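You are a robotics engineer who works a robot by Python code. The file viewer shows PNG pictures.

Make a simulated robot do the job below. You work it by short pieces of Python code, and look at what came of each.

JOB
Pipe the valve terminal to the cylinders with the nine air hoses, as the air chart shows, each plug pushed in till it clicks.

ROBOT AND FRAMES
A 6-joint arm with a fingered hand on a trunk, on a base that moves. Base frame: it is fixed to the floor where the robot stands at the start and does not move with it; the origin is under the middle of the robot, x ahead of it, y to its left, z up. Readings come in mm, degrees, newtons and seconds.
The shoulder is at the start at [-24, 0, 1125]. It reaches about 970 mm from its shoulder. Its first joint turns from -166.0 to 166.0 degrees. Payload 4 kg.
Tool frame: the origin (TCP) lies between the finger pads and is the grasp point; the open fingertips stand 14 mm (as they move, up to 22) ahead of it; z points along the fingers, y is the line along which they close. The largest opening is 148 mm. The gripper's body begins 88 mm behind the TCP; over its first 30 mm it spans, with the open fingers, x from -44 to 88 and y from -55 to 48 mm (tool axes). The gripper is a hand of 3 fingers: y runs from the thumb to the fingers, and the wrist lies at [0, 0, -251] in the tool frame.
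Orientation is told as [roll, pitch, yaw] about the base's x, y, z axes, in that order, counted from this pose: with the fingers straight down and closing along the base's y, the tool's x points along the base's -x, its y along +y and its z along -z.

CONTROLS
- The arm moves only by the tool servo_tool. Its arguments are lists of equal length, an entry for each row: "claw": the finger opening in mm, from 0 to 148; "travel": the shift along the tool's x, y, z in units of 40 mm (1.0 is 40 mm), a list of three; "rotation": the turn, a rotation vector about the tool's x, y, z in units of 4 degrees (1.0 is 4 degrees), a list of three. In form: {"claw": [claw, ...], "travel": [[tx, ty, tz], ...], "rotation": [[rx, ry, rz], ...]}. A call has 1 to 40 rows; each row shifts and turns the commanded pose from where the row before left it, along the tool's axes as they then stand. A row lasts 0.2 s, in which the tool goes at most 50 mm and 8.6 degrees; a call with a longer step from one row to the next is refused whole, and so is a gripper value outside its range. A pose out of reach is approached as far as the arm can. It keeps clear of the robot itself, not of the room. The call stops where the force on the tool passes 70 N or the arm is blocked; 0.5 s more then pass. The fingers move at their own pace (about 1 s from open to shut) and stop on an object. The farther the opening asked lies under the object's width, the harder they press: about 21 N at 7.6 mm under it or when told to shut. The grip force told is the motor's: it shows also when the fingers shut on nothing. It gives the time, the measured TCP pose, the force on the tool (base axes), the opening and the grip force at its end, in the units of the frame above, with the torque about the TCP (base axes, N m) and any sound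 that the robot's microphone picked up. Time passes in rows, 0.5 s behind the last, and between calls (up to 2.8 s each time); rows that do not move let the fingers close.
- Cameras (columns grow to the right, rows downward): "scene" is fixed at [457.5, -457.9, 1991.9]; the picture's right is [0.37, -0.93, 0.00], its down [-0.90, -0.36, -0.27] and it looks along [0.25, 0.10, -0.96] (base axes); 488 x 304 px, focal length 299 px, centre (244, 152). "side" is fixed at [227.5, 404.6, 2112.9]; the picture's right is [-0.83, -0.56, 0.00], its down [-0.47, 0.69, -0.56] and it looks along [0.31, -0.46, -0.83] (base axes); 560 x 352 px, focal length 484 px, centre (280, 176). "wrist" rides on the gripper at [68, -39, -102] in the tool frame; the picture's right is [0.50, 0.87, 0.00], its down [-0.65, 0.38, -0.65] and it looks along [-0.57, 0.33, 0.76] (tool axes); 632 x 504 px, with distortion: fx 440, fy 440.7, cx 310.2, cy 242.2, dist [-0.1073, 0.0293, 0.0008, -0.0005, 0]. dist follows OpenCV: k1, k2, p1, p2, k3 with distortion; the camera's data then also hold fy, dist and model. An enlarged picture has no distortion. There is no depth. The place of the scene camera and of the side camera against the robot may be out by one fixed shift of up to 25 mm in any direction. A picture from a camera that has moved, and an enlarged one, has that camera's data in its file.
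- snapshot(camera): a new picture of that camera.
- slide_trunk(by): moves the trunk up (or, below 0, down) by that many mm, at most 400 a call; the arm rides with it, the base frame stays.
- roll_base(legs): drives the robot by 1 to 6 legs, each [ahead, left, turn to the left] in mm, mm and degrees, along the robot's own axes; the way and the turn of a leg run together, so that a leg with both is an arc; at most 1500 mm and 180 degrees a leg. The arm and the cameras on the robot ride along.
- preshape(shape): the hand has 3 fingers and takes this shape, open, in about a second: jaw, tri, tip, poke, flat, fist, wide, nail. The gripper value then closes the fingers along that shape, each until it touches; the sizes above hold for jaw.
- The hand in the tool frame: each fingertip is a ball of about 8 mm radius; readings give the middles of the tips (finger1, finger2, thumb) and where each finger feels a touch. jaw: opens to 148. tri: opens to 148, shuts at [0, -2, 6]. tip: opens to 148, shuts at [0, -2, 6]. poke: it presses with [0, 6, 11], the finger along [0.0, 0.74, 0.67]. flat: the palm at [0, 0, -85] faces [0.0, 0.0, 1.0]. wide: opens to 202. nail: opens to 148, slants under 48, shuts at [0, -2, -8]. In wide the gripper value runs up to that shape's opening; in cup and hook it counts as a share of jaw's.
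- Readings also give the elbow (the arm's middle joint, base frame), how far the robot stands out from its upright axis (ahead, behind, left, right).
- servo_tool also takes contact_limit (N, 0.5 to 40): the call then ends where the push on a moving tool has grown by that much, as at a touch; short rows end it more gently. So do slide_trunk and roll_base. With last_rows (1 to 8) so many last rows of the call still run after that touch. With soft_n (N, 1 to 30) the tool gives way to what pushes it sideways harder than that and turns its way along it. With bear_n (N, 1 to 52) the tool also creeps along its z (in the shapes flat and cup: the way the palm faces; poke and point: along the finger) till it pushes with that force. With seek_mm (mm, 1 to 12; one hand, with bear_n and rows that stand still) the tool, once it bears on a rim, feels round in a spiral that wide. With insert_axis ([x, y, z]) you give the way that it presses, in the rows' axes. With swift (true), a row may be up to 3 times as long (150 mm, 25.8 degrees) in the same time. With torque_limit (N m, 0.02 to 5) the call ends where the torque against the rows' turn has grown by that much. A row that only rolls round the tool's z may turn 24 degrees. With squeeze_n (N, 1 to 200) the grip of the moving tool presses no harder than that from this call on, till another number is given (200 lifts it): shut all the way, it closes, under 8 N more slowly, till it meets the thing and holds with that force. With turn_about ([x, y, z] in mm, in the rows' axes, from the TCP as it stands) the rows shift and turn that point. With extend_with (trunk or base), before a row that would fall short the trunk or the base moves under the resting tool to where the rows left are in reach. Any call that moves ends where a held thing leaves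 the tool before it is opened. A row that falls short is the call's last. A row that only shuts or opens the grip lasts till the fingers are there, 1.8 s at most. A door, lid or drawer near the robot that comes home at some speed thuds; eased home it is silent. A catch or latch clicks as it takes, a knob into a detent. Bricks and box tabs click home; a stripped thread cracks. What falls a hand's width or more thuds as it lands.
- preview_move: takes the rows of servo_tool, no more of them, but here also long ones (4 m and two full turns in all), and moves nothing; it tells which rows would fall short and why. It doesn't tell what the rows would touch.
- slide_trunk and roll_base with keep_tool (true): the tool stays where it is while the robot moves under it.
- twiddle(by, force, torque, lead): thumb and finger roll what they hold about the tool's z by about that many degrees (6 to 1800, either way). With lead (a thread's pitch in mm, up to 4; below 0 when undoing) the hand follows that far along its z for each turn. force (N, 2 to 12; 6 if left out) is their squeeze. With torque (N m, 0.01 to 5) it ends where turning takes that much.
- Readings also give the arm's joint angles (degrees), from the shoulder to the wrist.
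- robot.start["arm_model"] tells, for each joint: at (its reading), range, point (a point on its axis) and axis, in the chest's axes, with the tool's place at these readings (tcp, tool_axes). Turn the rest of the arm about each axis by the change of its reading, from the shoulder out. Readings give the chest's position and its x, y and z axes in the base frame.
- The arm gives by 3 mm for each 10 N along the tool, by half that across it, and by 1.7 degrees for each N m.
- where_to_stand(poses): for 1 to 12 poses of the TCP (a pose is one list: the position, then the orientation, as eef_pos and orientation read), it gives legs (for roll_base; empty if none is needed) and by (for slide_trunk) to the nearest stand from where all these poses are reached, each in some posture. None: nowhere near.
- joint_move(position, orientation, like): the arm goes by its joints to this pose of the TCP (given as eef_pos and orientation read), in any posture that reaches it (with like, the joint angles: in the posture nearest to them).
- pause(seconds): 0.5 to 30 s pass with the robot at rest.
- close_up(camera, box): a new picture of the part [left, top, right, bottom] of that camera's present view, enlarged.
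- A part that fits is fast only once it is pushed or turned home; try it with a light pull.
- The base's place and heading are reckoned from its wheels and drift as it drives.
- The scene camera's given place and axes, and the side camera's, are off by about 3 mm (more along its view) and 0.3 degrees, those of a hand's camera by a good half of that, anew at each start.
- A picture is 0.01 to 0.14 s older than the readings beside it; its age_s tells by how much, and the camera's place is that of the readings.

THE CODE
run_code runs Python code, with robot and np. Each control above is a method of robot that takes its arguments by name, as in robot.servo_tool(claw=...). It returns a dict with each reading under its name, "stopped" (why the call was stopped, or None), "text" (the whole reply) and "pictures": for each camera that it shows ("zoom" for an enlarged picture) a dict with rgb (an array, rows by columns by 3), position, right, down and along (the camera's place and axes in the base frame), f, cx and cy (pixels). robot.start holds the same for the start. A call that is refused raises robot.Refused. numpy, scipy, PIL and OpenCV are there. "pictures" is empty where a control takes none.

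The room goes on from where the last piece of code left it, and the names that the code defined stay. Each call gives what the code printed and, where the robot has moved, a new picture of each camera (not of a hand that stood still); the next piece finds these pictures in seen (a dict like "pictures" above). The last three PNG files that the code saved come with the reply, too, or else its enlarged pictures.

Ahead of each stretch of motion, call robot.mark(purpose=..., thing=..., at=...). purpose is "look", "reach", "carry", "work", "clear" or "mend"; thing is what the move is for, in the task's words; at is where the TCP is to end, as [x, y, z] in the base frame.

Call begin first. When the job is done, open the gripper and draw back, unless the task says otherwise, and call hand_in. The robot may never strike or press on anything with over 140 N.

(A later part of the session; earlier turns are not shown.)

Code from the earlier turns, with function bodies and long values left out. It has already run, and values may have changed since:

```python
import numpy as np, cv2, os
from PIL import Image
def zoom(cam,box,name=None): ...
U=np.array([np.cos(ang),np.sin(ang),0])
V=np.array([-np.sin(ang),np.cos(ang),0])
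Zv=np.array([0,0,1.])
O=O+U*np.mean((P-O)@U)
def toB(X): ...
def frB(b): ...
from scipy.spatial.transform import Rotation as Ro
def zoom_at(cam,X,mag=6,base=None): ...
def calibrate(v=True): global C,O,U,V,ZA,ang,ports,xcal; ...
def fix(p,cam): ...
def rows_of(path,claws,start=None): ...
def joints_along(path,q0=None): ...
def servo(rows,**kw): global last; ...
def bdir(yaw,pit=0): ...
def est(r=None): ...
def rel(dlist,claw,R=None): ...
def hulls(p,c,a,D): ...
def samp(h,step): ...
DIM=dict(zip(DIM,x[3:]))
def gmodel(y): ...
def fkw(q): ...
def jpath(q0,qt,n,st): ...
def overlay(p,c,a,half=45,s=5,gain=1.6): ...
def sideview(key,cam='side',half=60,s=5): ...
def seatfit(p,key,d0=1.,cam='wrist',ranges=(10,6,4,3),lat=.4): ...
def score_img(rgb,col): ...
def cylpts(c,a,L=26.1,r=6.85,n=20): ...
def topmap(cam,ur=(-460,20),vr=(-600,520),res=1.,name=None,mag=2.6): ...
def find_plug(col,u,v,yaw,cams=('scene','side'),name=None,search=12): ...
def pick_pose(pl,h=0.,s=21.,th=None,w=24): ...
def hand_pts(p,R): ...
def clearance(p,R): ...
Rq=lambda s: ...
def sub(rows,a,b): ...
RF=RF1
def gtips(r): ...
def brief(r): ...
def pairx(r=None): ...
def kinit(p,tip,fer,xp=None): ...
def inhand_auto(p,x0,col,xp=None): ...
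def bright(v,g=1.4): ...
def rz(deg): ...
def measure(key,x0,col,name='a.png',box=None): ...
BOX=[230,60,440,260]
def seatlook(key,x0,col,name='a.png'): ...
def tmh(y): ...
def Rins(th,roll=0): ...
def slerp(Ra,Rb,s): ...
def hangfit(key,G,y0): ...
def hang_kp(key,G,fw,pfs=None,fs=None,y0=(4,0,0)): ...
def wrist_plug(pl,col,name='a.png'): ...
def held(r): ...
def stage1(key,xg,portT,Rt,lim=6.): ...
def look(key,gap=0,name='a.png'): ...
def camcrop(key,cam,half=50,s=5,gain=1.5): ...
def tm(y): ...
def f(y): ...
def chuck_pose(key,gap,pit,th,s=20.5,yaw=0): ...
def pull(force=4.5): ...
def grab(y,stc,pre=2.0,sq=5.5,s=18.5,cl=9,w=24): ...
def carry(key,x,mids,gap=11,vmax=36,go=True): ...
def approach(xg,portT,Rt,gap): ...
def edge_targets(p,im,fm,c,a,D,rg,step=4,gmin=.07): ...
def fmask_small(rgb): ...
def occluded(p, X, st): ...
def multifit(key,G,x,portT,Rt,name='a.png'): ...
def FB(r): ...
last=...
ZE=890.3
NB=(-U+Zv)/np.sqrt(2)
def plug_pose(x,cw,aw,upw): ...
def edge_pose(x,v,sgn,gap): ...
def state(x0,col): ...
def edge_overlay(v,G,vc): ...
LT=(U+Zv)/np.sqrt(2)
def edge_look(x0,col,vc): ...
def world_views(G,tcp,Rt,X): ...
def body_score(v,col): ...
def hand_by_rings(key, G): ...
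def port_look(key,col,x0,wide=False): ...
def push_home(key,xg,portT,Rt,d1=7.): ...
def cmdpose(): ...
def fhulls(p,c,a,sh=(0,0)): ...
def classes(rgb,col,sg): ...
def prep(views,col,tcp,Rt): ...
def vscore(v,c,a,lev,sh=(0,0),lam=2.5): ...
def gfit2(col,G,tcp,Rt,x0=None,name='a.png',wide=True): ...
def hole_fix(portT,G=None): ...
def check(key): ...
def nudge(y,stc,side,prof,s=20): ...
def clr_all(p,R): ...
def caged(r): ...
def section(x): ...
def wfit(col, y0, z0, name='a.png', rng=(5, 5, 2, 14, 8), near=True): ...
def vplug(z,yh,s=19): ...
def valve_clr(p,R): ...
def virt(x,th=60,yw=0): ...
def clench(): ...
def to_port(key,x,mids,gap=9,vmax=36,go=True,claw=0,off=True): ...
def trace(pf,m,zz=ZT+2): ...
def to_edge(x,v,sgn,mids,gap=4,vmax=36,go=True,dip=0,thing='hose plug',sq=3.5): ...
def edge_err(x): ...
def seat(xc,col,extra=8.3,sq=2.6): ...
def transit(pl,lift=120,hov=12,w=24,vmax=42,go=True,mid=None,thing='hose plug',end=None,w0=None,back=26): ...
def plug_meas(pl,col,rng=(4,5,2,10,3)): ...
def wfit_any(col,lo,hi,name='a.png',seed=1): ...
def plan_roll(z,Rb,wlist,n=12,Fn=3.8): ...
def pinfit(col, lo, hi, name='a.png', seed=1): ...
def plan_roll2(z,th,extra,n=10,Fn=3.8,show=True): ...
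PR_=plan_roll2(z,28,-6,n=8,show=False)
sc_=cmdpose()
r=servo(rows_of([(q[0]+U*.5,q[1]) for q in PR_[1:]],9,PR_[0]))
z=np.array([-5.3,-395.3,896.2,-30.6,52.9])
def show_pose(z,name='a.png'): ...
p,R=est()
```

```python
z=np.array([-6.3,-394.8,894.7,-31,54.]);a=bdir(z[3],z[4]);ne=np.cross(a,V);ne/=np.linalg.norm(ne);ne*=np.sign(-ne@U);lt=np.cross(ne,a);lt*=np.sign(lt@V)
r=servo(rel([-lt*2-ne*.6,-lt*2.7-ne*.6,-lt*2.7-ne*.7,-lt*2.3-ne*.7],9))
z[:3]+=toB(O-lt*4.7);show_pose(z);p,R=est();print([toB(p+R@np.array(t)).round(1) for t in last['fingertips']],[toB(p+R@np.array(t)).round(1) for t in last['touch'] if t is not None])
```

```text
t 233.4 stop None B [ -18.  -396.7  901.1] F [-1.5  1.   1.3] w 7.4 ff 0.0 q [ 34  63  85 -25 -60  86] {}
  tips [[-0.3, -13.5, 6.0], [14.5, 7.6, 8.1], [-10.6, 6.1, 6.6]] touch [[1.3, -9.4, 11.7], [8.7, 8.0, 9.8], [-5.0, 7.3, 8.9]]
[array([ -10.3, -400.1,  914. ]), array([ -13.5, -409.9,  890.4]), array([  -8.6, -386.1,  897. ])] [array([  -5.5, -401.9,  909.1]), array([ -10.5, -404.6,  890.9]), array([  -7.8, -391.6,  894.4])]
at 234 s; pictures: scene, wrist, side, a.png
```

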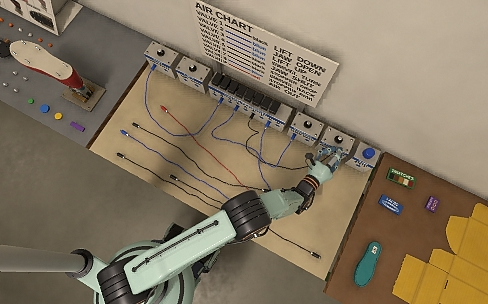

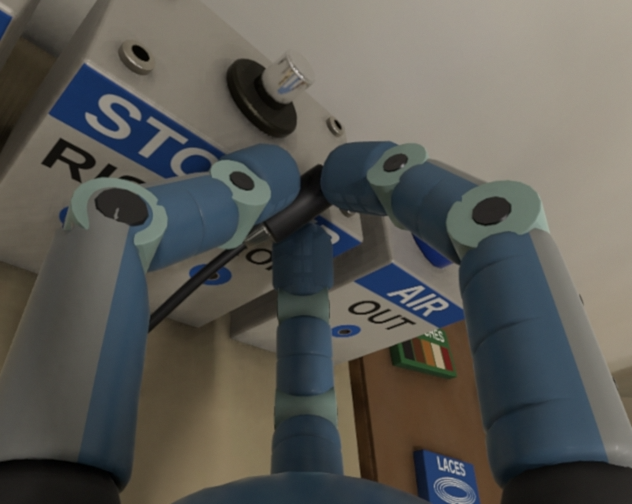

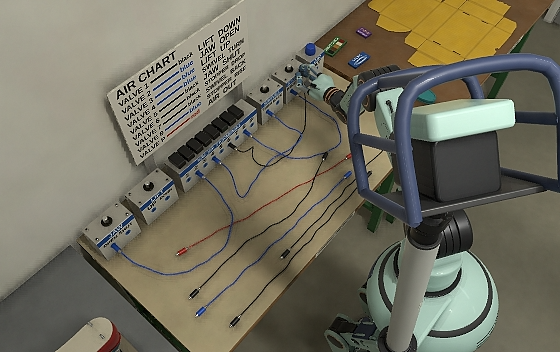

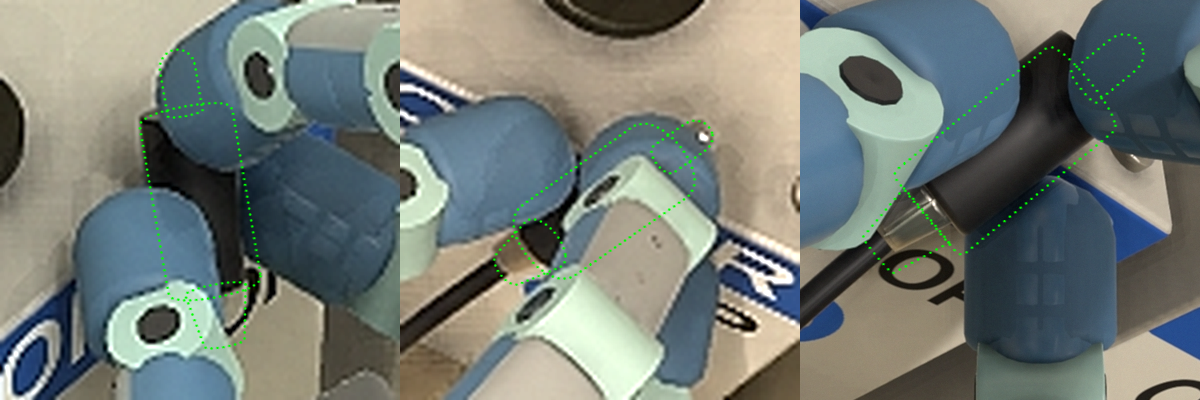

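```python
FARBEHIND=True
z=wfit_any('K',z-[5,5,5,20,10],z+[5,5,5,20,10])
p,R=est();c=frB(z[:3]);a=bdir(z[3],z[4]);ag=RF.T@R.T@a;x=np.r_[RF.T@R.T@(c-p),np.degrees(np.arctan2(ag[2],-ag[1])),np.degrees(np.arcsin(ag[0]))];print(x.round(1));section(x)
print([round(13-(np.array(t)-gmodel(x)[0])@gmodel(x)[1],1) for t in last['fingertips']])
ne=np.cross(a,V);ne/=np.linalg.norm(ne);ne*=np.sign(-ne@U);e0=frB([0,z[1],ZE]);print('edge dist',(c-e0)@ne,'edge s',13-np.linalg.lstsq(np.stack([a,V,ne],1),e0-c,rcond=None)[0][0])
```

```text
wfit [  -5.7 -397.6  896.   -14.4   54.7] 474 touch s [np.float64(1.4), np.float64(18.7), np.float64(16.2)] dir [ 0.56 -0.14  0.82] in hand [-0.2  4.5 12.2] [-0.17 -0.87  0.47]
[-0.2  4.5 12.2 28.5 -9.7]
plug(u,z-ZE) [-5.7, 5.7] tips [[-10.3, 23.9], [-13.5, 0.2], [-8.5, 6.9]] angle,dist [(81, 14.1), (26, 13.9), (3, 11.7)]
[np.float64(0.3), np.float64(20.0), np.float64(15.3)]
edge dist 7.886694276159885 edge s 14.466767073348583
at 235 s; pictures: a.png
```

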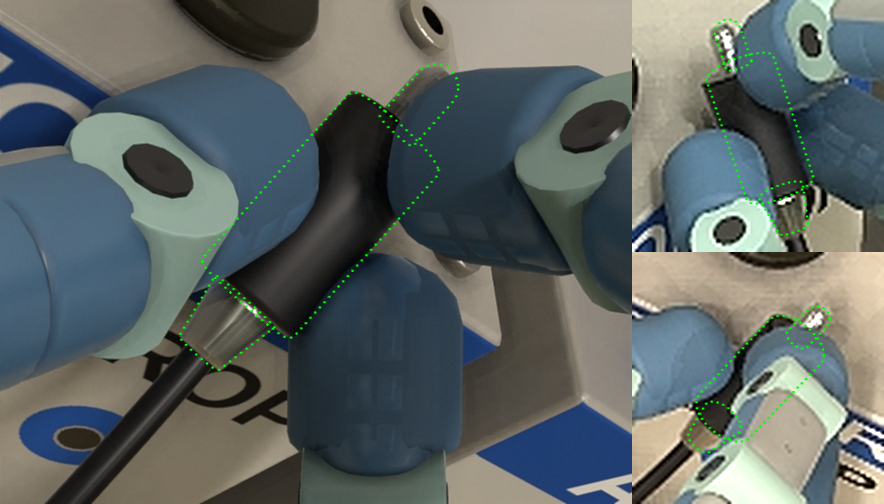

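```python
p,R=est();sc_=cmdpose();c=frB(z[:3]);a=bdir(z[3],z[4]);T=[p+R@np.array(t) for t in last['fingertips']]
ne=np.cross(a,V);ne/=np.linalg.norm(ne);ne*=np.sign(-ne@U);ln=T[2]-T[1];uph=np.cross(a,ln);uph/=np.linalg.norm(uph);uph*=np.sign(uph@ne)
ro=np.arctan2(np.cross(ne,uph)@a,ne@uph);e0=np.arctan2(ne[2],-ne@U);ps0=np.arcsin(-a@V);print(np.degrees([ro,e0,ps0]).round(1))
q0=c-a*1.5;fr_=lambda a,n:np.stack([a,n,np.cross(a,n)],1);Fh=fr_(a,uph);path=[];E0=q0-ne*6.85;push=(p-sc_[0])@ne
for k in np.linspace(0,1,13):
    f=k*k*(3-2*k)*.5+k*.5;e=e0+(np.pi/4-e0)*f;ps=ps0+(np.pi/2-ps0)*f;n=-U*np.cos(e)+Zv*np.sin(e);w=U*np.sin(e)+Zv*np.cos(e);ak=w*np.cos(ps)-V*np.sin(ps)
    uk=Ro.from_rotvec(ak*ro*(1-f)).apply(n);Q=fr_(ak,uk)@Fh.T;qk=E0+n*6.85-V*6*f
    path.append((qk+Q@(p-q0)-n*(push+1.2*min(1,k*4)),Q@R))
J=joints_along(path);print(J.round()[::4],np.abs(np.diff(J,axis=0)).max(0).round(),[clearance(*q)[0] for q in path],toB(path[-1][0]).round(1))
print([clr_all(*q)[1:] for q in path[::4]])
```

```text
[-0.9 34.5  8.3]
[[ 34.  63.  84. -25. -60.  86.   0.]
 [ 29.  57.  88. -10. -46.  98.   0.]
 [ 25.  52.  83.  20. -19. 101.   0.]
 [ 25.  53.  71. 125. -12.  16.   0.]] [ 1.  2.  3. 35.  7. 30.  0.] [-2, -2, -2, -2, 0, 2, 1, -1, -4, -7, -8, -7, -7] [ -12.3 -403.1  903.9]
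[[45, 75, 88, 7, 27, 60, 88, -2, 11, 37, 88, 47, 77, 54, 39], [42, 73, 88, 9, 31, 63, 88, 0, 7, 28, 78, 47, 77, 54, 39], [38, 71, 88, 10, 31, 59, 88, 6, 21, 41, 80, 47, 77, 54, 39], [37, 70, 88, 9, 25, 47, 84, 8, 27, 55, 88, 47, 77, 54, 39]]
at 235 s; pictures: none, as the robot has not moved
```

```python
def turn_path(n_=13,thd=28,pw=2.2):
    path=[];pm=(T[1]+T[2])/2
    for k in np.linspace(0,1,n_):
        f=k*k*(3-2*k)*.5+k*.5;e=e0+(np.pi/4-e0)*f**2;ps=ps0+(np.pi/2-ps0)*min(1,f*1.1);n=-U*np.cos(e)+Zv*np.sin(e);w=U*np.sin(e)+Zv*np.cos(e);ak=w*np.cos(ps)-V*np.sin(ps)
        Q=fr_(ak,Ro.from_rotvec(ak*ro*(1-f)).apply(n))@Fh.T;qk=E0+n*6.85-V*6*f;pk=qk+Q@(pm-q0);Q2=Ro.from_rotvec(np.cross(ak,n)*np.radians(thd)*f**pw).as_matrix()@Q
        path.append((pk+Q2@(p-pm)-n*(push+1.0*min(1,k*4)),Q2@R))
    return path
path=turn_path(15);J=joints_along(path);print(J.round()[::2],np.abs(np.diff(J,axis=0)).max(0).round(),toB(path[-1][0]).round(1),toB(O+path[-1][1][:,2]).round(2))
print([round(np.degrees(Ro.from_matrix(path[i+1][1]@path[i][1].T).magnitude()),1) for i in range(14)])
```

```text
[[ 34.  63.  84. -25. -60.  86.   0.]
 [ 32.  61.  86. -19. -57.  91.   0.]
 [ 30.  59.  88. -10. -52.  97.   0.]
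 [ 27.  57.  88.   3. -45. 102.   0.]
 [ 23.  55.  86.  24. -37.  99.   0.]
 [ 19.  55.  79.  56. -33.  82.   0.]
 [ 17.  58.  68.  91. -37.  58.   0.]
 [ 15.  61.  62.  96. -45.  53.   0.]] [ 2.  2.  6. 19.  4. 13.  0.] [ -12.6 -398.2  904.2] [ 0.28 -0.82 -0.49]
[np.float64(3.9), np.float64(5.0), np.float64(6.0), np.float64(6.8), np.float64(7.4), np.float64(7.9), np.float64(8.2), np.float64(8.3), np.float64(8.3), np.float64(8.1), np.float64(7.7), np.float64(7.0), np.float64(3.4), np.float64(2.7)]
at 235 s; pictures: none, as the robot has not moved
```

```python
robot.mark(purpose='mend',thing='black hose plug (lay it along the block edge)',at=path[-1][0].tolist())
r=servo(rows_of(path[1:8],9,path[0]))
print(held(r),FB(r))
G=zoom('wrist',BOX);xb,v=inhand_auto(G,x,'K');section(xb);Image.fromarray(bright(v)).save('a.png')
```

```text
t 236.9 stop None B [ -16.2 -400.   902.5] F [-0.9 -0.3  0.1] w 9.2 ff 0.1 q [ 25  56  88  12 -41 102] {}
  tips [[-0.3, -13.5, 6.0], [13.2, 6.8, 6.4], [-10.6, 6.1, 6.6]] touch [None, [6.9, 7.3, 7.5], [-5.4, 6.4, 8.1]]
False [-0.87 -0.29  0.1 ]
inhand [  2.17   4.83  13.25   0.22 -22.63] sd [0.35 0.23 0.66 1.6  0.58] [1.05, 0.8, 0.9] [5, 23, 16] tip [ -6.42 -15.79  13.33]
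plug(u,z-ZE) [-6.2, 3.2] tips [[-14.3, 19.5], [-17.6, -3.2], [-3.5, 13.1]] angle,dist [(34, 8.7), (54, 11.6), (-61, 13.9)]
at 237 s; pictures: scene, wrist, side, a.png
```

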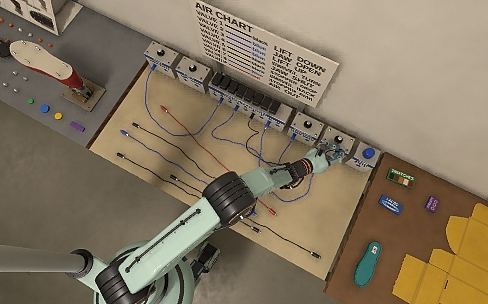

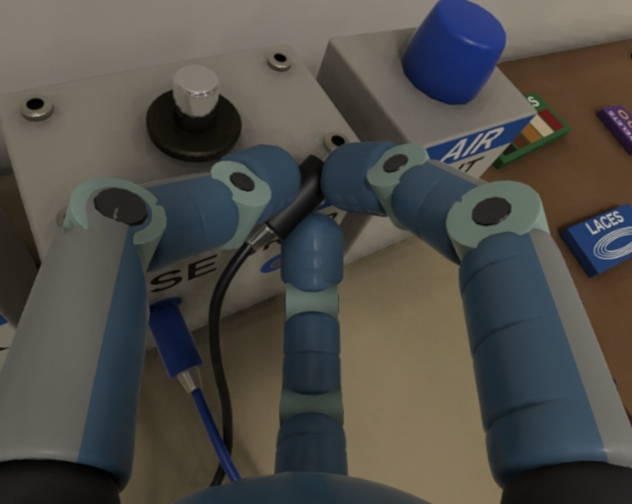

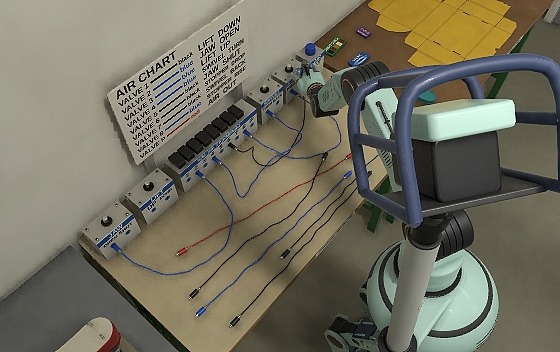

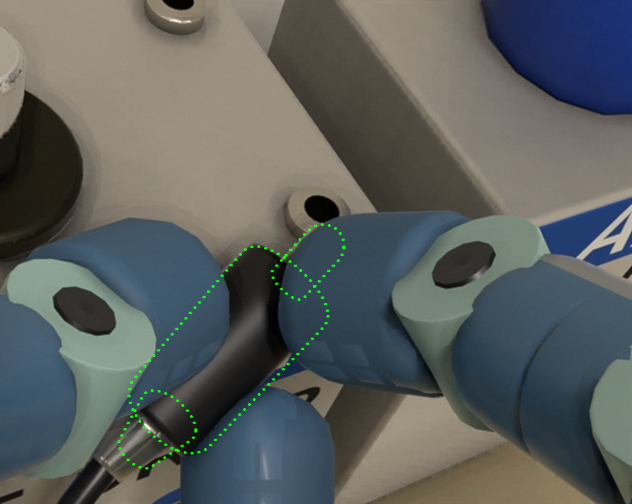

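```python
def x_of(z):
    p,R=est();c=frB(z[:3]);a=bdir(z[3],z[4]);ag=RF.T@R.T@a;return np.r_[RF.T@R.T@(c-p),np.degrees(np.arctan2(ag[2],-ag[1])),np.degrees(np.arcsin(ag[0]))]
def z_of(x):
    p,R=est();c,a,_=gmodel(x);ab=toB(O+R@a);return np.r_[toB(p+R@c),np.degrees(np.arctan2(ab[1],ab[0])),np.degrees(np.arcsin(ab[2]))]
z1=z_of(x+[0,0,0,3,0]);z1=wfit_any('K',z1-[4,4,4,18,14],z1+[4,4,4,18,14]);xb=x_of(z1);print(xb.round(1));section(xb)
```

```text
wfit [  -6.1 -402.5  894.8  -74.7   30.9] 458 touch s [np.float64(17.8), np.float64(15.3)] dir [ 0.23 -0.83  0.51] in hand [ 0.5  5.1 12.1] [-0.11 -0.88  0.46]
[ 0.5  5.1 12.1 27.4 -6.3]
plug(u,z-ZE) [-6.1, 4.5] tips [[-14.3, 19.5], [-17.6, -3.2], [-3.5, 13.1]] angle,dist [(81, 14.0), (31, 12.8), (9, 12.2)]
at 237 s; pictures: a.png
```

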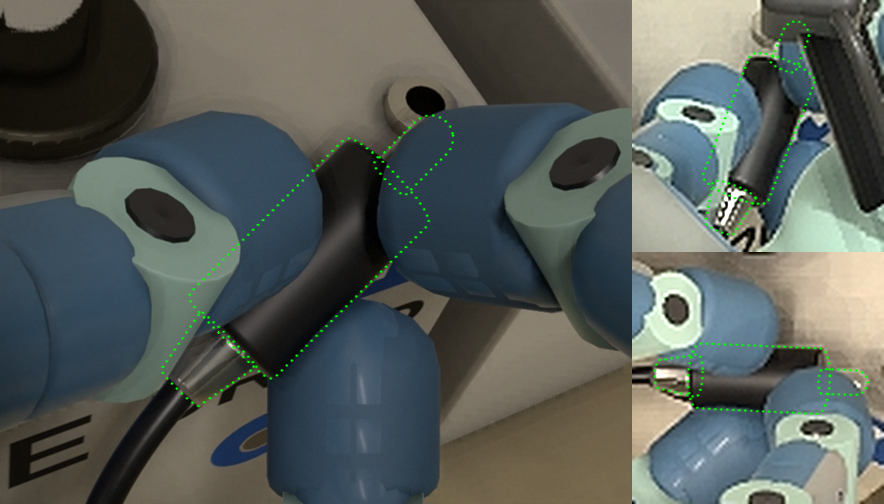

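```python
pp2=[(q[0]-NB*d,q[1]) for q,d in zip(path[8:],[2,2.5,3,3,3,3,3])]
r=servo(rows_of(pp2,9,path[7]))
z1=z_of(np.array([.5,3,12,52,-4]));z1=wfit_any('K',z1-[5,6,5,18,16],z1+[5,6,5,18,16]);xb=x_of(z1);print(xb.round(1));section(xb);print(np.round(edge_err(xb),1))
```

```text
t 239.0 stop None B [ -11.8 -399.8  902.9] F [-6.1  0.8  3.3] w 8.0 ff 0.0 q [ 15  62  62  96 -45  53] {}
  tips [[-0.3, -13.5, 6.0], [10.7, 3.2, 5.9], [-10.3, 6.5, 6.0]] touch [None, [6.7, 6.5, 5.7], [-6.5, 6.7, 8.2]]
wfit [  -5.6 -406.1  895.2  -91.1   -1.1] 568 touch s [np.float64(19.4), np.float64(15.3)] dir [-0.02 -1.   -0.02] in hand [-0.3  5.1 11.2] [-0.16 -0.54  0.83]
[-0.3  5.1 11.2 56.9 -9.3]
plug(u,z-ZE) [-5.6, 4.9] tips [[-19.5, 17.0], [-16.0, 0.8], [0.8, 13.8]] angle,dist [(87, 18.4), (30, 11.3), (3, 10.8)]
[ 0.6 -0.4  3. ]
at 239 s; pictures: scene, wrist, side, a.png
```

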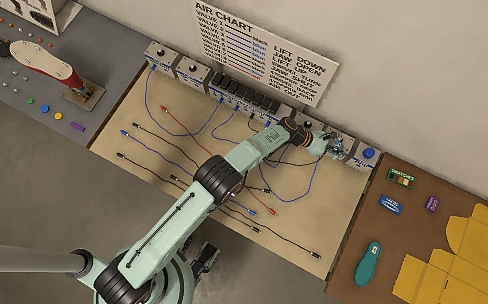

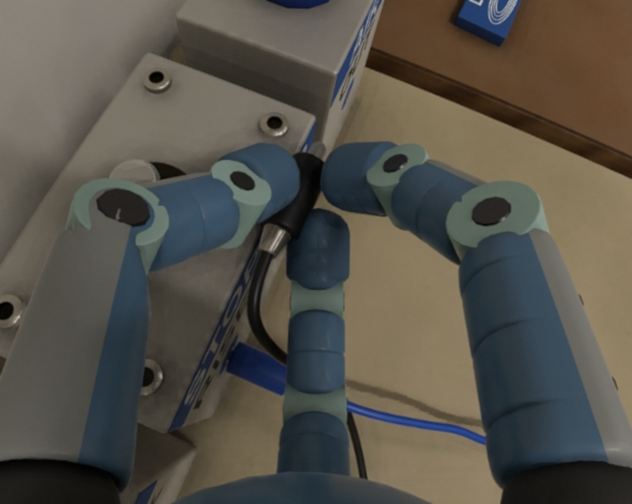

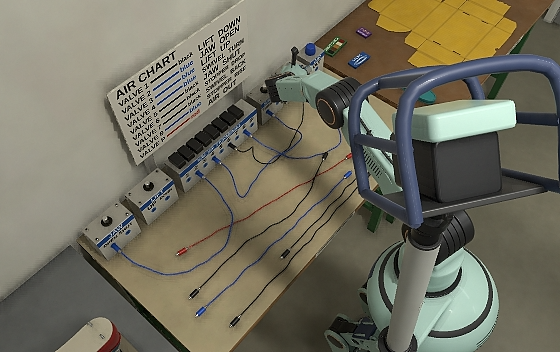

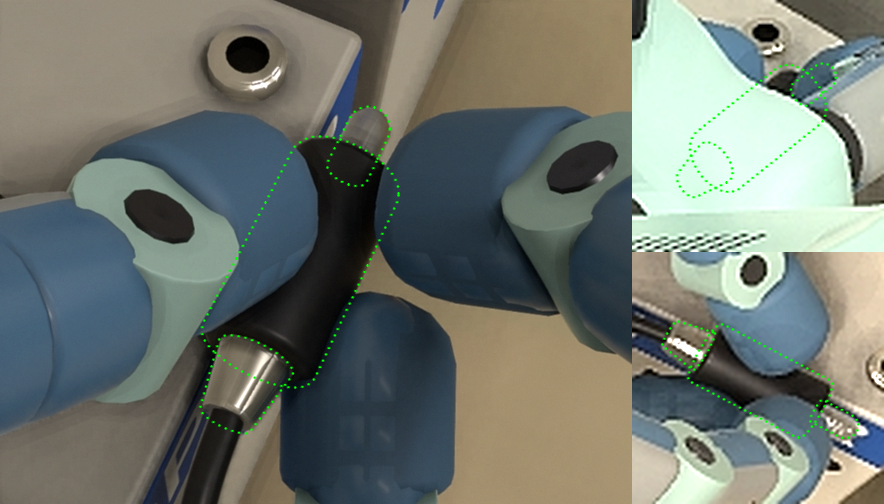

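```python
robot.mark(purpose='work',thing='black hose plug (seat it in the fingers)',at=(est()[0]-NB*7).tolist())
r=servo(rel([LT*.4,-NB*1.2,-NB*1.8,-NB*1.5+V*1,V*1.5,[0,0,0],[0,0,0]],[12.5,16,16,16,16,9,9]),squeeze_n=2.5);caged(r)
G=zoom('wrist',BOX);p,R=est();x=gfit2('K',G,p,R);section(x)
```

```text
t 240.9 stop None B [  -7.  -398.6  904.8] F [ 0.8 -1.6  7.5] w 17.8 ff 2.3 q [ 15  63  60  97 -45  52] {}
  tips [[0.5, -11.1, 4.5], [9.7, 5.6, 3.7], [-15.6, 9.4, 6.2]] touch [None, None, [-9.7, 8.5, 6.8]]
pair below [None, 0.9] top False
gfit2 [-4.8  3.6  5.1 53.2 -3.5] z [-3.   2.5  0.3 53.2 -3.5  0.2  0.   1.3  0.7] score 451 finger s [5.0, 16.2, 14.9] tip [-6.2 -9.8 22.9]
plug(u,z-ZE) [0.5, 13.1] tips [[-13.2, 17.2], [-8.4, 2.5], [12.2, 17.1]] angle,dist [(67, 13.4), (-1, 14.4), (-29, 12.1)]
at 241 s; pictures: scene, wrist, side, a.png
```

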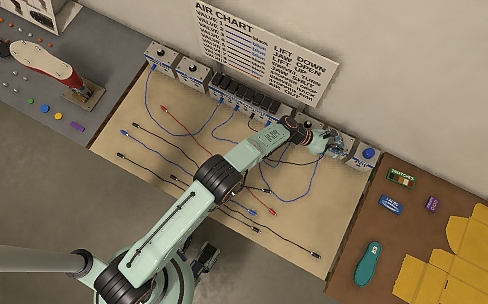

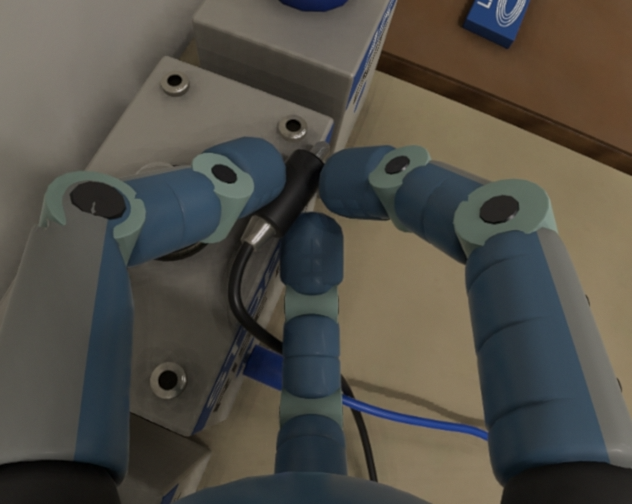

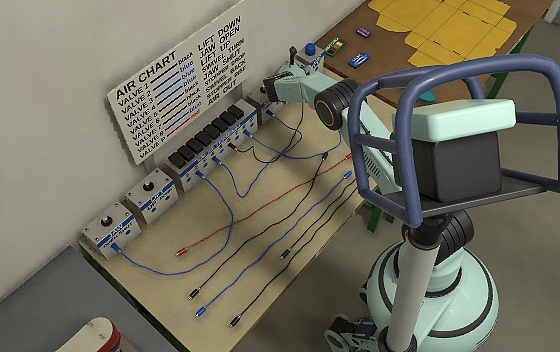

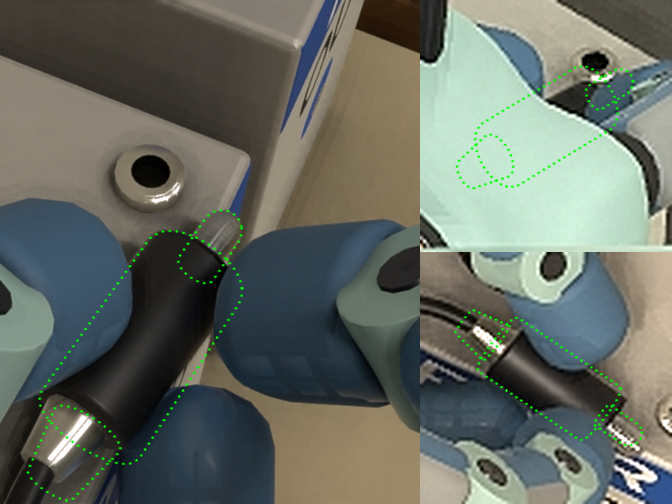

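```python
z1=wfit_any('K',[0,-410,894,-112,-8],[12,-396,900,-80,10]);xb=x_of(z1);print(xb.round(1));section(xb)
p,R=est();print([toB(p+R@np.array(t)).round(1) for t in last['fingertips']],[toB(p+R@np.array(t)).round(1) for t in last['touch'] if t is not None])
```

```text
wfit [   2.3 -403.6  898.3 -101.4    0.9] 626 touch s [np.float64(17.2)] dir [-0.2  -0.98  0.02] in hand [-2.9  5.8 10.5] [-0.06 -0.66  0.75]
[-2.9  5.8 10.5 48.3 -3.3]
plug(u,z-ZE) [2.3, 8.0] tips [[-13.2, 17.2], [-8.4, 2.5], [12.2, 17.1]] angle,dist [(80, 17.1), (24, 13.2), (-2, 12.9)]
[array([ -13.2, -407. ,  907.5]), array([  -8.4, -395.7,  892.8]), array([  12.2, -400.4,  907.4])] [array([   7.7, -400.3,  903.5])]
at 241 s; pictures: a.png
```

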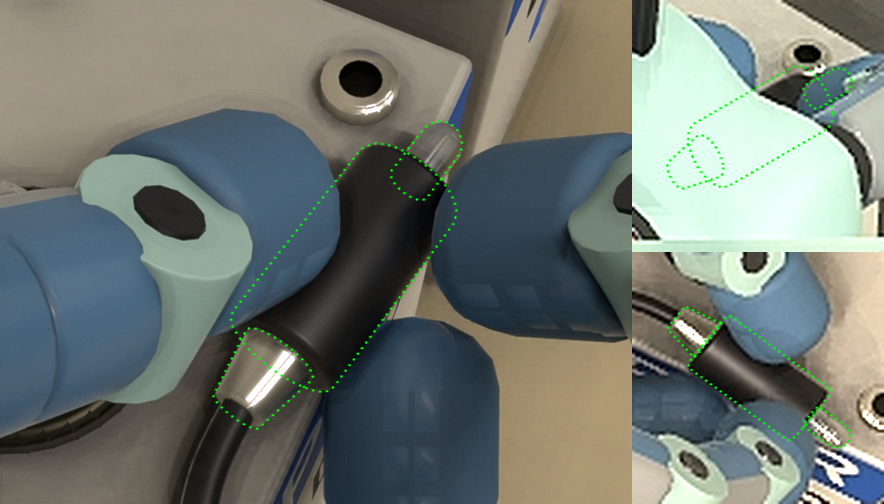

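```python
robot.mark(purpose='mend',thing='black hose plug (pinch it again)',at=(est()[0]+Zv*2).tolist())
r=servo(rel([Zv*1.2,Zv*1.4-U*.4,Zv*1.2-U*.4,[0,0,0],[0,0,0]],[18,18,18,9,9]),squeeze_n=3)
z1=wfit_any('K',z1-[6,4,3,12,8],z1+[4,4,3,14,8]);xb=x_of(z1);print(xb.round(1));section(xb)
```

```text
t 242.2 stop None B [  -7.5 -396.8  902.6] F [ 0.8 -0.6  1.1] w 16.3 ff 3.0 q [ 15  62  60  97 -45  52] {}
  tips [[0.1, -10.4, 4.1], [12.5, 6.7, 5.6], [-13.3, 7.8, 5.3]] touch [None, [6.3, 8.6, 4.9], [-8.9, 7.9, 7.1]]
wfit [  -0.1 -403.1  897.   -94.4    0.9] 634 touch s [np.float64(20.8), np.float64(16.4)] dir [-0.08 -1.    0.02] in hand [-1.8  4.6 10.2] [-0.14 -0.59  0.79]
[-1.8  4.6 10.2 53.1 -8.2]
plug(u,z-ZE) [-0.1, 6.7] tips [[-13.1, 16.1], [-9.9, -2.2], [8.6, 15.5]] angle,dist [(87, 15.8), (10, 13.6), (-4, 12.2)]
at 242 s; pictures: scene, wrist, side, a.png
```

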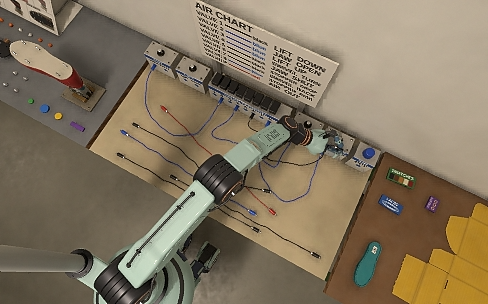

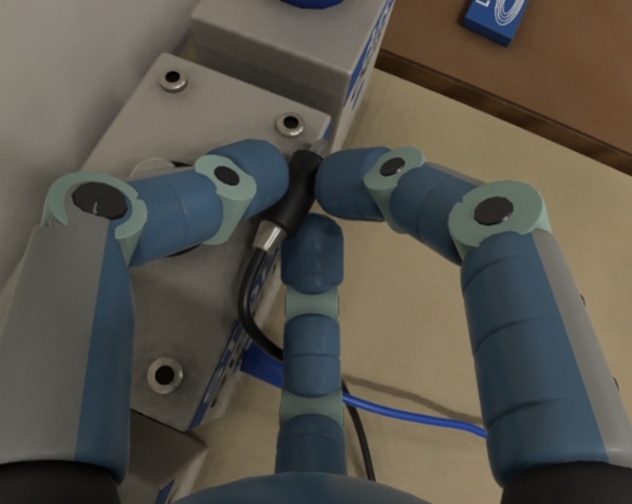

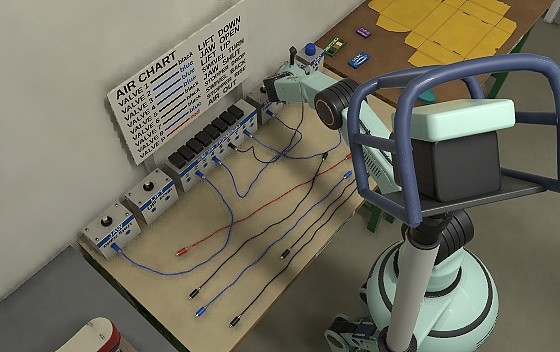

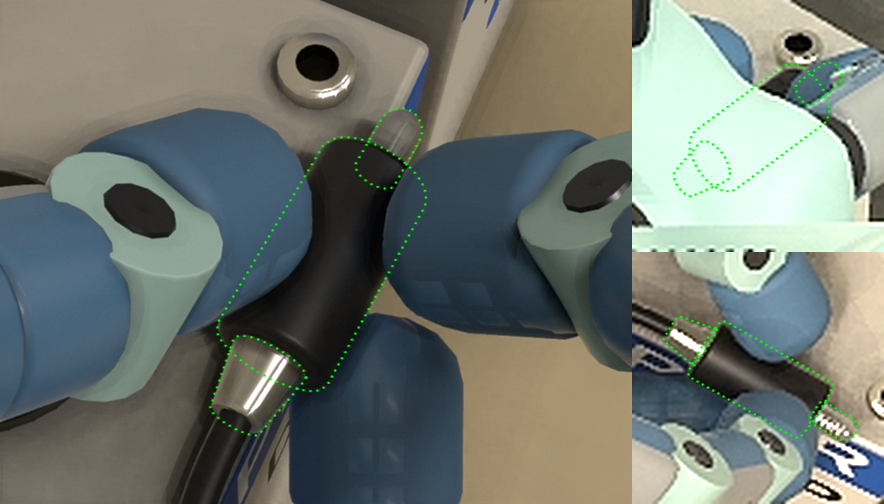

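```python
robot.mark(purpose='mend',thing='black hose plug (centre it on the block edge)',at=(est()[0]-U*5+V*10).tolist())
r=servo(rel([Zv*1.5-U*1.5+V*2,-U*3+V*5,-U*1-Zv*2.2+V*3],9))
z1=wfit_any('K',z_of(xb)-[3,4,3,10,10],z_of(xb)+[3,4,3,10,10]);xb=x_of(z1);print(xb.round(1));section(xb);print(np.round(edge_err(xb),1))
```

```text
t 243.1 stop None B [ -12.4 -386.3  901.8] F [-0.7 -0.4  1.2] w 15.8 ff 3.2 q [ 14  61  63  95 -46  55] {}
  tips [[0.1, -10.4, 4.1], [12.3, 5.4, 4.3], [-13.3, 7.8, 5.3]] touch [None, [6.6, 7.2, 4.9], [-7.9, 8.0, 7.5]]
wfit [  -5.1 -393.2  894.8  -93.     1.1] 639 touch s [np.float64(20.9), np.float64(16.9)] dir [-0.05 -1.    0.02] in hand [-1.   4.7 11.4] [-0.16 -0.58  0.8 ]
[-1.   4.7 11.4 53.9 -9.5]
plug(u,z-ZE) [-5.1, 4.5] tips [[-18.0, 15.1], [-15.8, -1.7], [3.8, 14.5]] angle,dist [(89, 16.5), (24, 12.7), (-2, 13.3)]
[-0.4 -0.2  2.3]
at 243 s; pictures: scene, wrist, side, a.png
```

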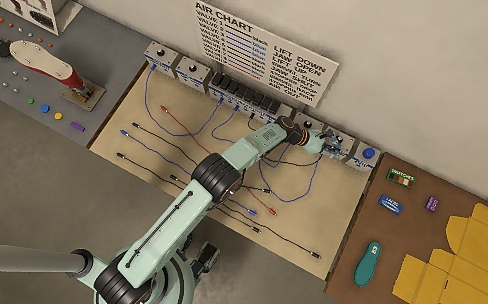

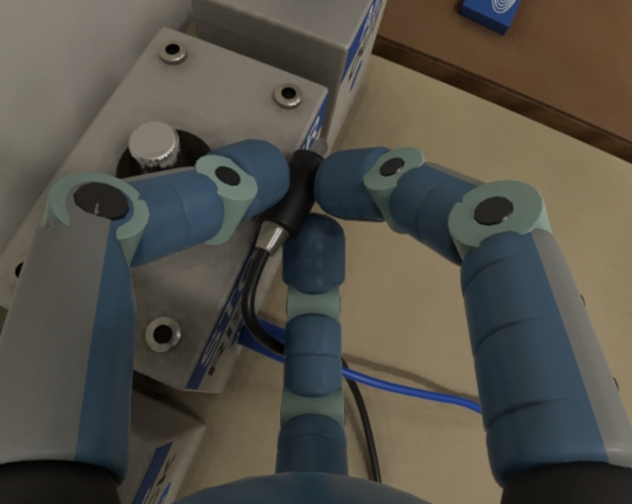

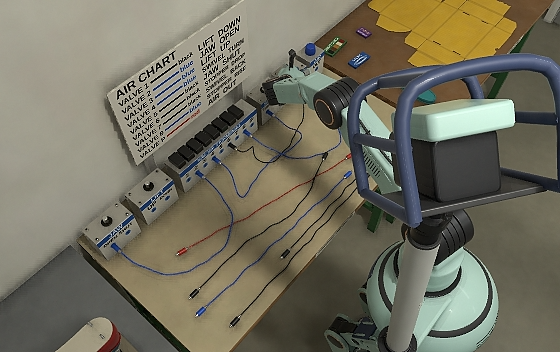

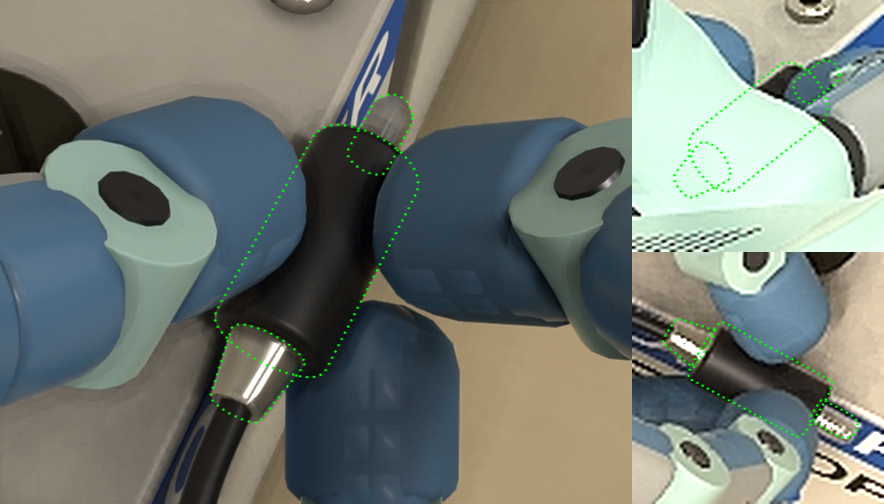

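```python
robot.mark(purpose='work',thing='black hose plug (seat it in the fingers)',at=(est()[0]-NB*6).tolist())
r=servo(rel([-NB*.5,-NB*2.6-LT*.3,-NB*2.6,-NB*.8,[0,0,0]],[17,17,17,9,9]),squeeze_n=2.5);caged(r)
z1=wfit_any('K',z1-[5,6,4,12,12],z1+[7,6,4,12,12]);xb=x_of(z1);print(xb.round(1));section(xb)
```

```text
t 244.7 stop None B [ -10.2 -387.8  898.3] F [-2.7  0.2  2.2] w 16.2 ff 2.4 q [ 14  62  61  96 -46  54] {}
  tips [[0.4, -13.3, 4.6], [14.1, 6.3, 5.2], [-12.6, 7.3, 5.0]] touch [[-1.5, -9.0, 12.4], [7.0, 5.0, 3.8], [-6.5, 6.7, 4.3]]
pair below [1.3, 0.6] top True
wfit [  -6.1 -394.6  894.7  -90.5    0.4] 714 touch s [np.float64(5.1), np.float64(21.3), np.float64(19.3)] dir [-0.01 -1.    0.01] in hand [-1.1  0.2  8.9] [-0.18 -0.54  0.82]
[ -1.1   0.2   8.9  56.4 -10.6]
plug(u,z-ZE) [-6.1, 4.4] tips [[-17.3, 12.5], [-13.5, -7.5], [5.6, 10.8]] angle,dist [(88, 13.8), (-5, 14.0), (-23, 13.3)]
at 245 s; pictures: scene, wrist, side, a.png
```

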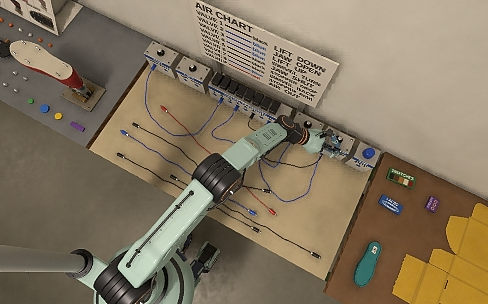

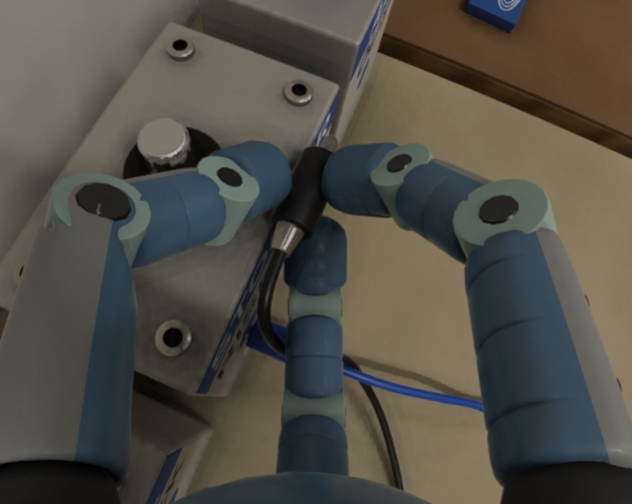

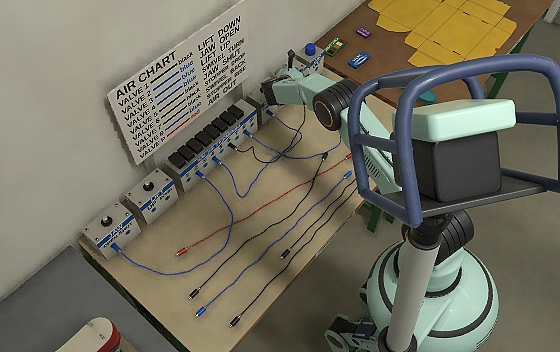

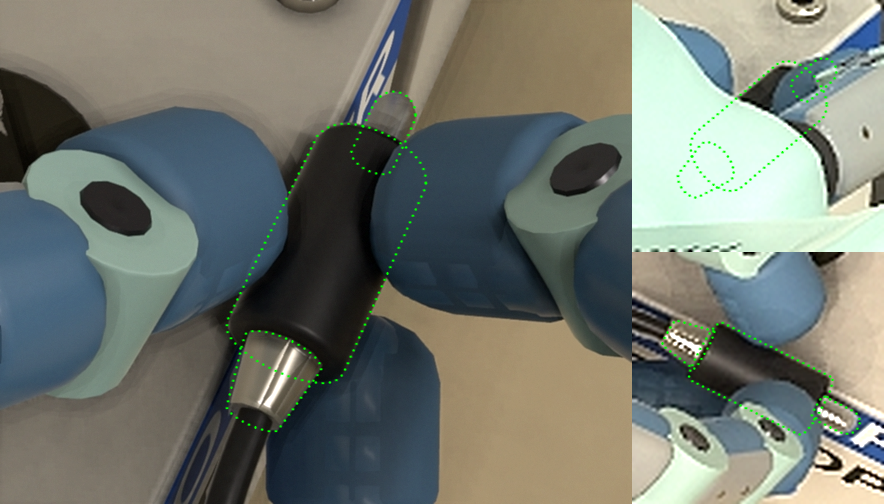

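```python
p,R=est();sc_=cmdpose();pm=p+R@np.mean(last['fingertips'],0);path=[]
for an,d in [(2,0),(7,.8),(11,1.8),(11,2.2),(11,2.2)]:
    Q=Ro.from_rotvec(NB*np.radians(an)).as_matrix();path.append((pm+Q@(p-pm)+(sc_[0]-p)-NB*d,Q@R))
r=servo(rows_of(path,[17,17,17,9,9],sc_),squeeze_n=2.5);caged(r)
z1=wfit_any('K',z1-[5,6,4,12,12],z1+[7,6,4,14,12]);xb=x_of(z1);print(xb.round(1));section(xb)
```

```text
t 246.5 stop None B [  -8.5 -386.   897. ] F [-1.4 -1.4 -0.3] w 16.8 ff 2.4 q [ 14  62  69  77 -46  66] {}
  tips [[-0.1, -16.0, 5.3], [12.6, 6.9, 6.1], [-12.6, 7.3, 5.0]] touch [[-1.6, -11.1, 9.4], [6.4, 5.8, 2.8], [-7.3, 5.0, 3.9]]
pair below [1.1, 2.3] top True
wfit [  -6.  -394.8  895.2  -87.     5.7] 795 touch s [np.float64(7.1), np.float64(22.9), np.float64(20.1)] dir [ 0.05 -0.99  0.1 ] in hand [-0.8 -1.9  8.7] [-0.11 -0.57  0.82]
[-0.8 -1.9  8.7 55.1 -6.2]
plug(u,z-ZE) [-6.0, 4.9] tips [[-16.2, 14.0], [-11.3, -8.9], [6.4, 9.2]] angle,dist [(89, 13.5), (-20, 13.9), (-28, 13.8)]
at 247 s; pictures: scene, wrist, side, a.png
```

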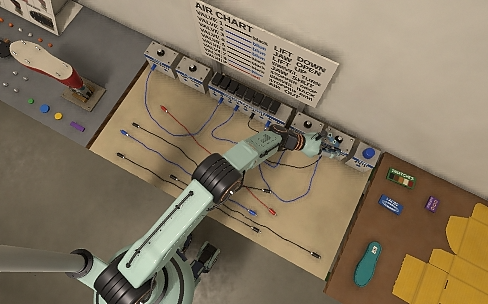

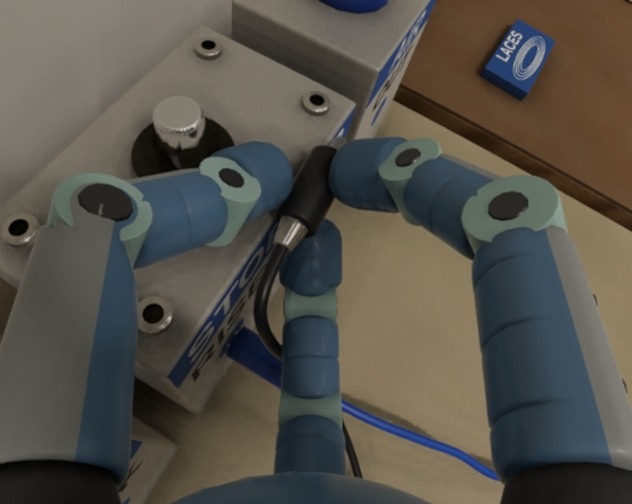

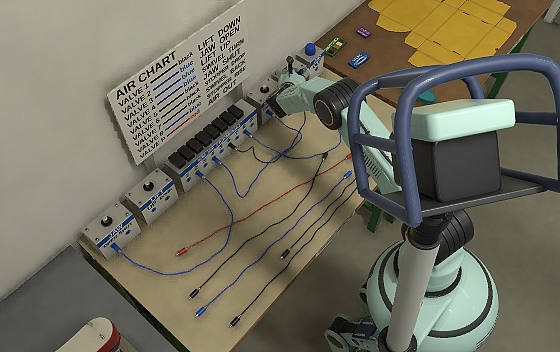

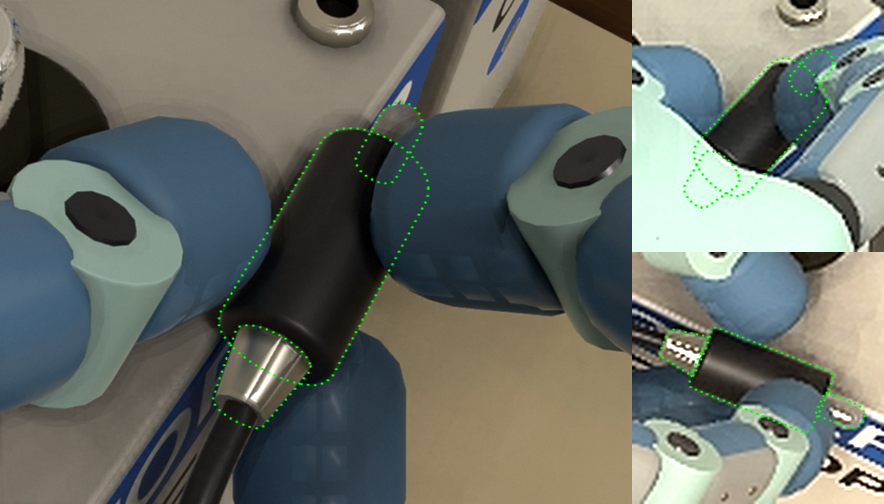

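```python
r=servo(rel([[0,0,0],[0,0,0],NB*.6],[0]*3),squeeze_n=16);caged(r)
G=zoom('wrist',BOX);p,R=est();x=gfit2('K',G,p,R);section(x)
```

```text
t 247.6 stop None B [  -8.8 -387.2  897.9] F [-0.5 -1.3  1.1] w 16.0 ff 15.9 q [ 14  62  69  77 -46  66] {}
  tips [[-1.1, -13.0, 5.3], [10.7, 4.1, 4.7], [-11.2, 6.4, 3.5]] touch [[-1.1, -10.2, 8.8], [7.1, 3.5, 2.6], [-7.0, 3.7, 3.6]]
pair below [0.6, 2.8] top True
gfit2 [-0.7 -2.4  8.2 62.9 -6.8] z [ 0.   0.5  3.6 62.9 -6.8 -0.4  1.3 -1.6 -0. ] score 701 finger s [10.7, 20.4, 19.9] tip [ -3.4 -12.5  27.9]
plug(u,z-ZE) [-6.3, 6.0] tips [[-13.5, 13.6], [-11.8, -4.6], [4.6, 10.0]] angle,dist [(86, 10.8), (-18, 11.4), (-30, 12.7)]
at 248 s; pictures: scene, wrist, side, a.png
```

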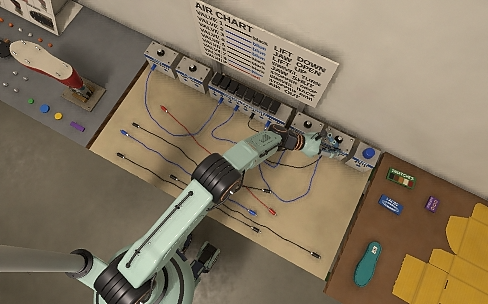

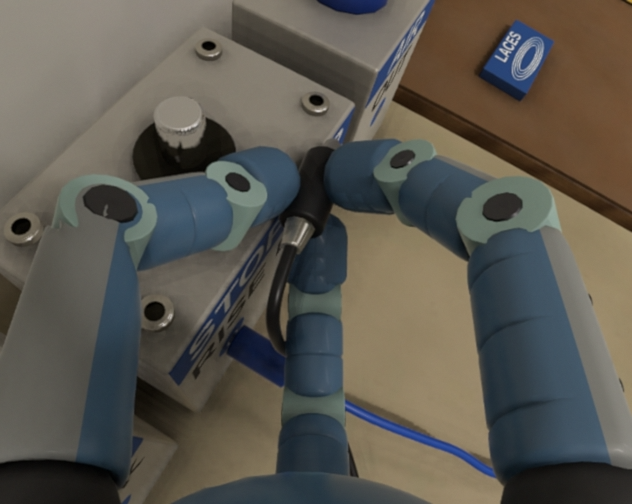

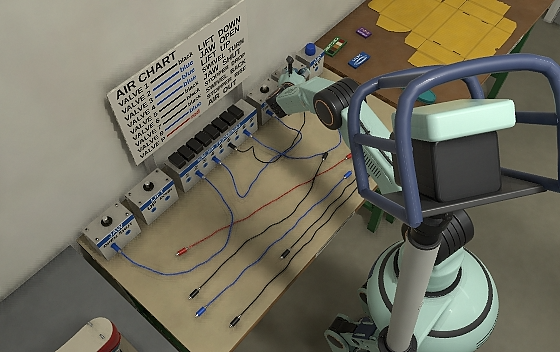

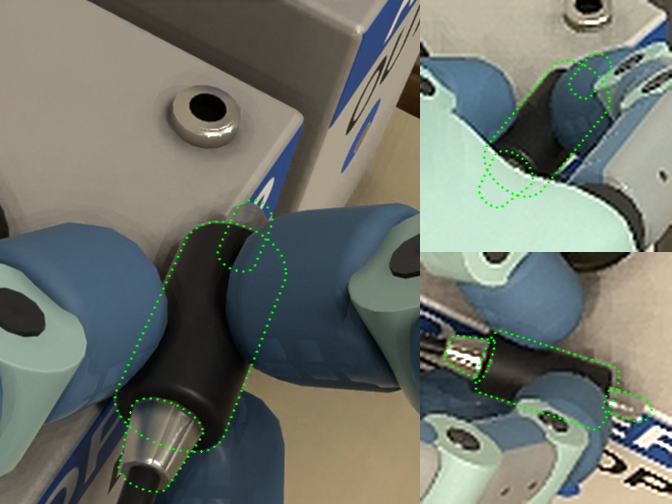

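```python
xp=virt(x,72,-4)
r=to_port('DR',xp,[(-42,-395,912,.15),(-68,-418,878,.62)])
if held(r):
    x,portT,Rt=port_look('DR','K',xp,wide=True);portT=hole_fix(portT);section(x)
```

```text
17 jmin [ 14.  55.  69. -46. -57.  66.   0.] jmax [ 39.  68.  95.  77. -46.  86.   0.] dq [ 3.  3.  7. 13.  2.  6.  0.] clear [-10, -10, -10, -10, 4, 19, 28, 32, 37, 41, 45, 47, 47, 45, 38, 27, 19] 25 valves 75
t 251.9 stop None B [ -40.9 -411.1  829.1] F [-0.2  1.  -0.7] w 14.5 ff 14.9 q [ 39  68  77 -46 -53  84] {}
  tips [[-0.5, -12.3, 4.7], [10.7, 4.1, 4.7], [-11.3, 6.3, 4.9]] touch [[-0.9, -7.7, 6.0], [5.7, 2.8, 3.4], [-7.4, 4.2, 4.1]]
rings [('AO', [1.4, 0.6, 1.8])]
gfit2 [-0.6 -1.4  8.9 71.9 -2.2] z [ 0.4  0.5  4.7 71.9 -2.2  0.  -0.1  0.1  0. ] score 555 finger s [13.7, 19.2, 18.8] tip [-1.5 -8.4 30.2]
port-tip [10.59 -1.99  1.77] dir [ 1.   -0.03  0.01]
hole off [-0.2   0.07] axes [6.1 7.7]
plug(u,z-ZE) [-31.8, -61.9] tips [[-32.6, -50.2], [-38.3, -65.6], [-37.3, -68.2]] angle,dist [(90, 11.6), (-19, 11.8), (-30, 12.5)]
at 252 s; pictures: scene, wrist, side, a.png
```

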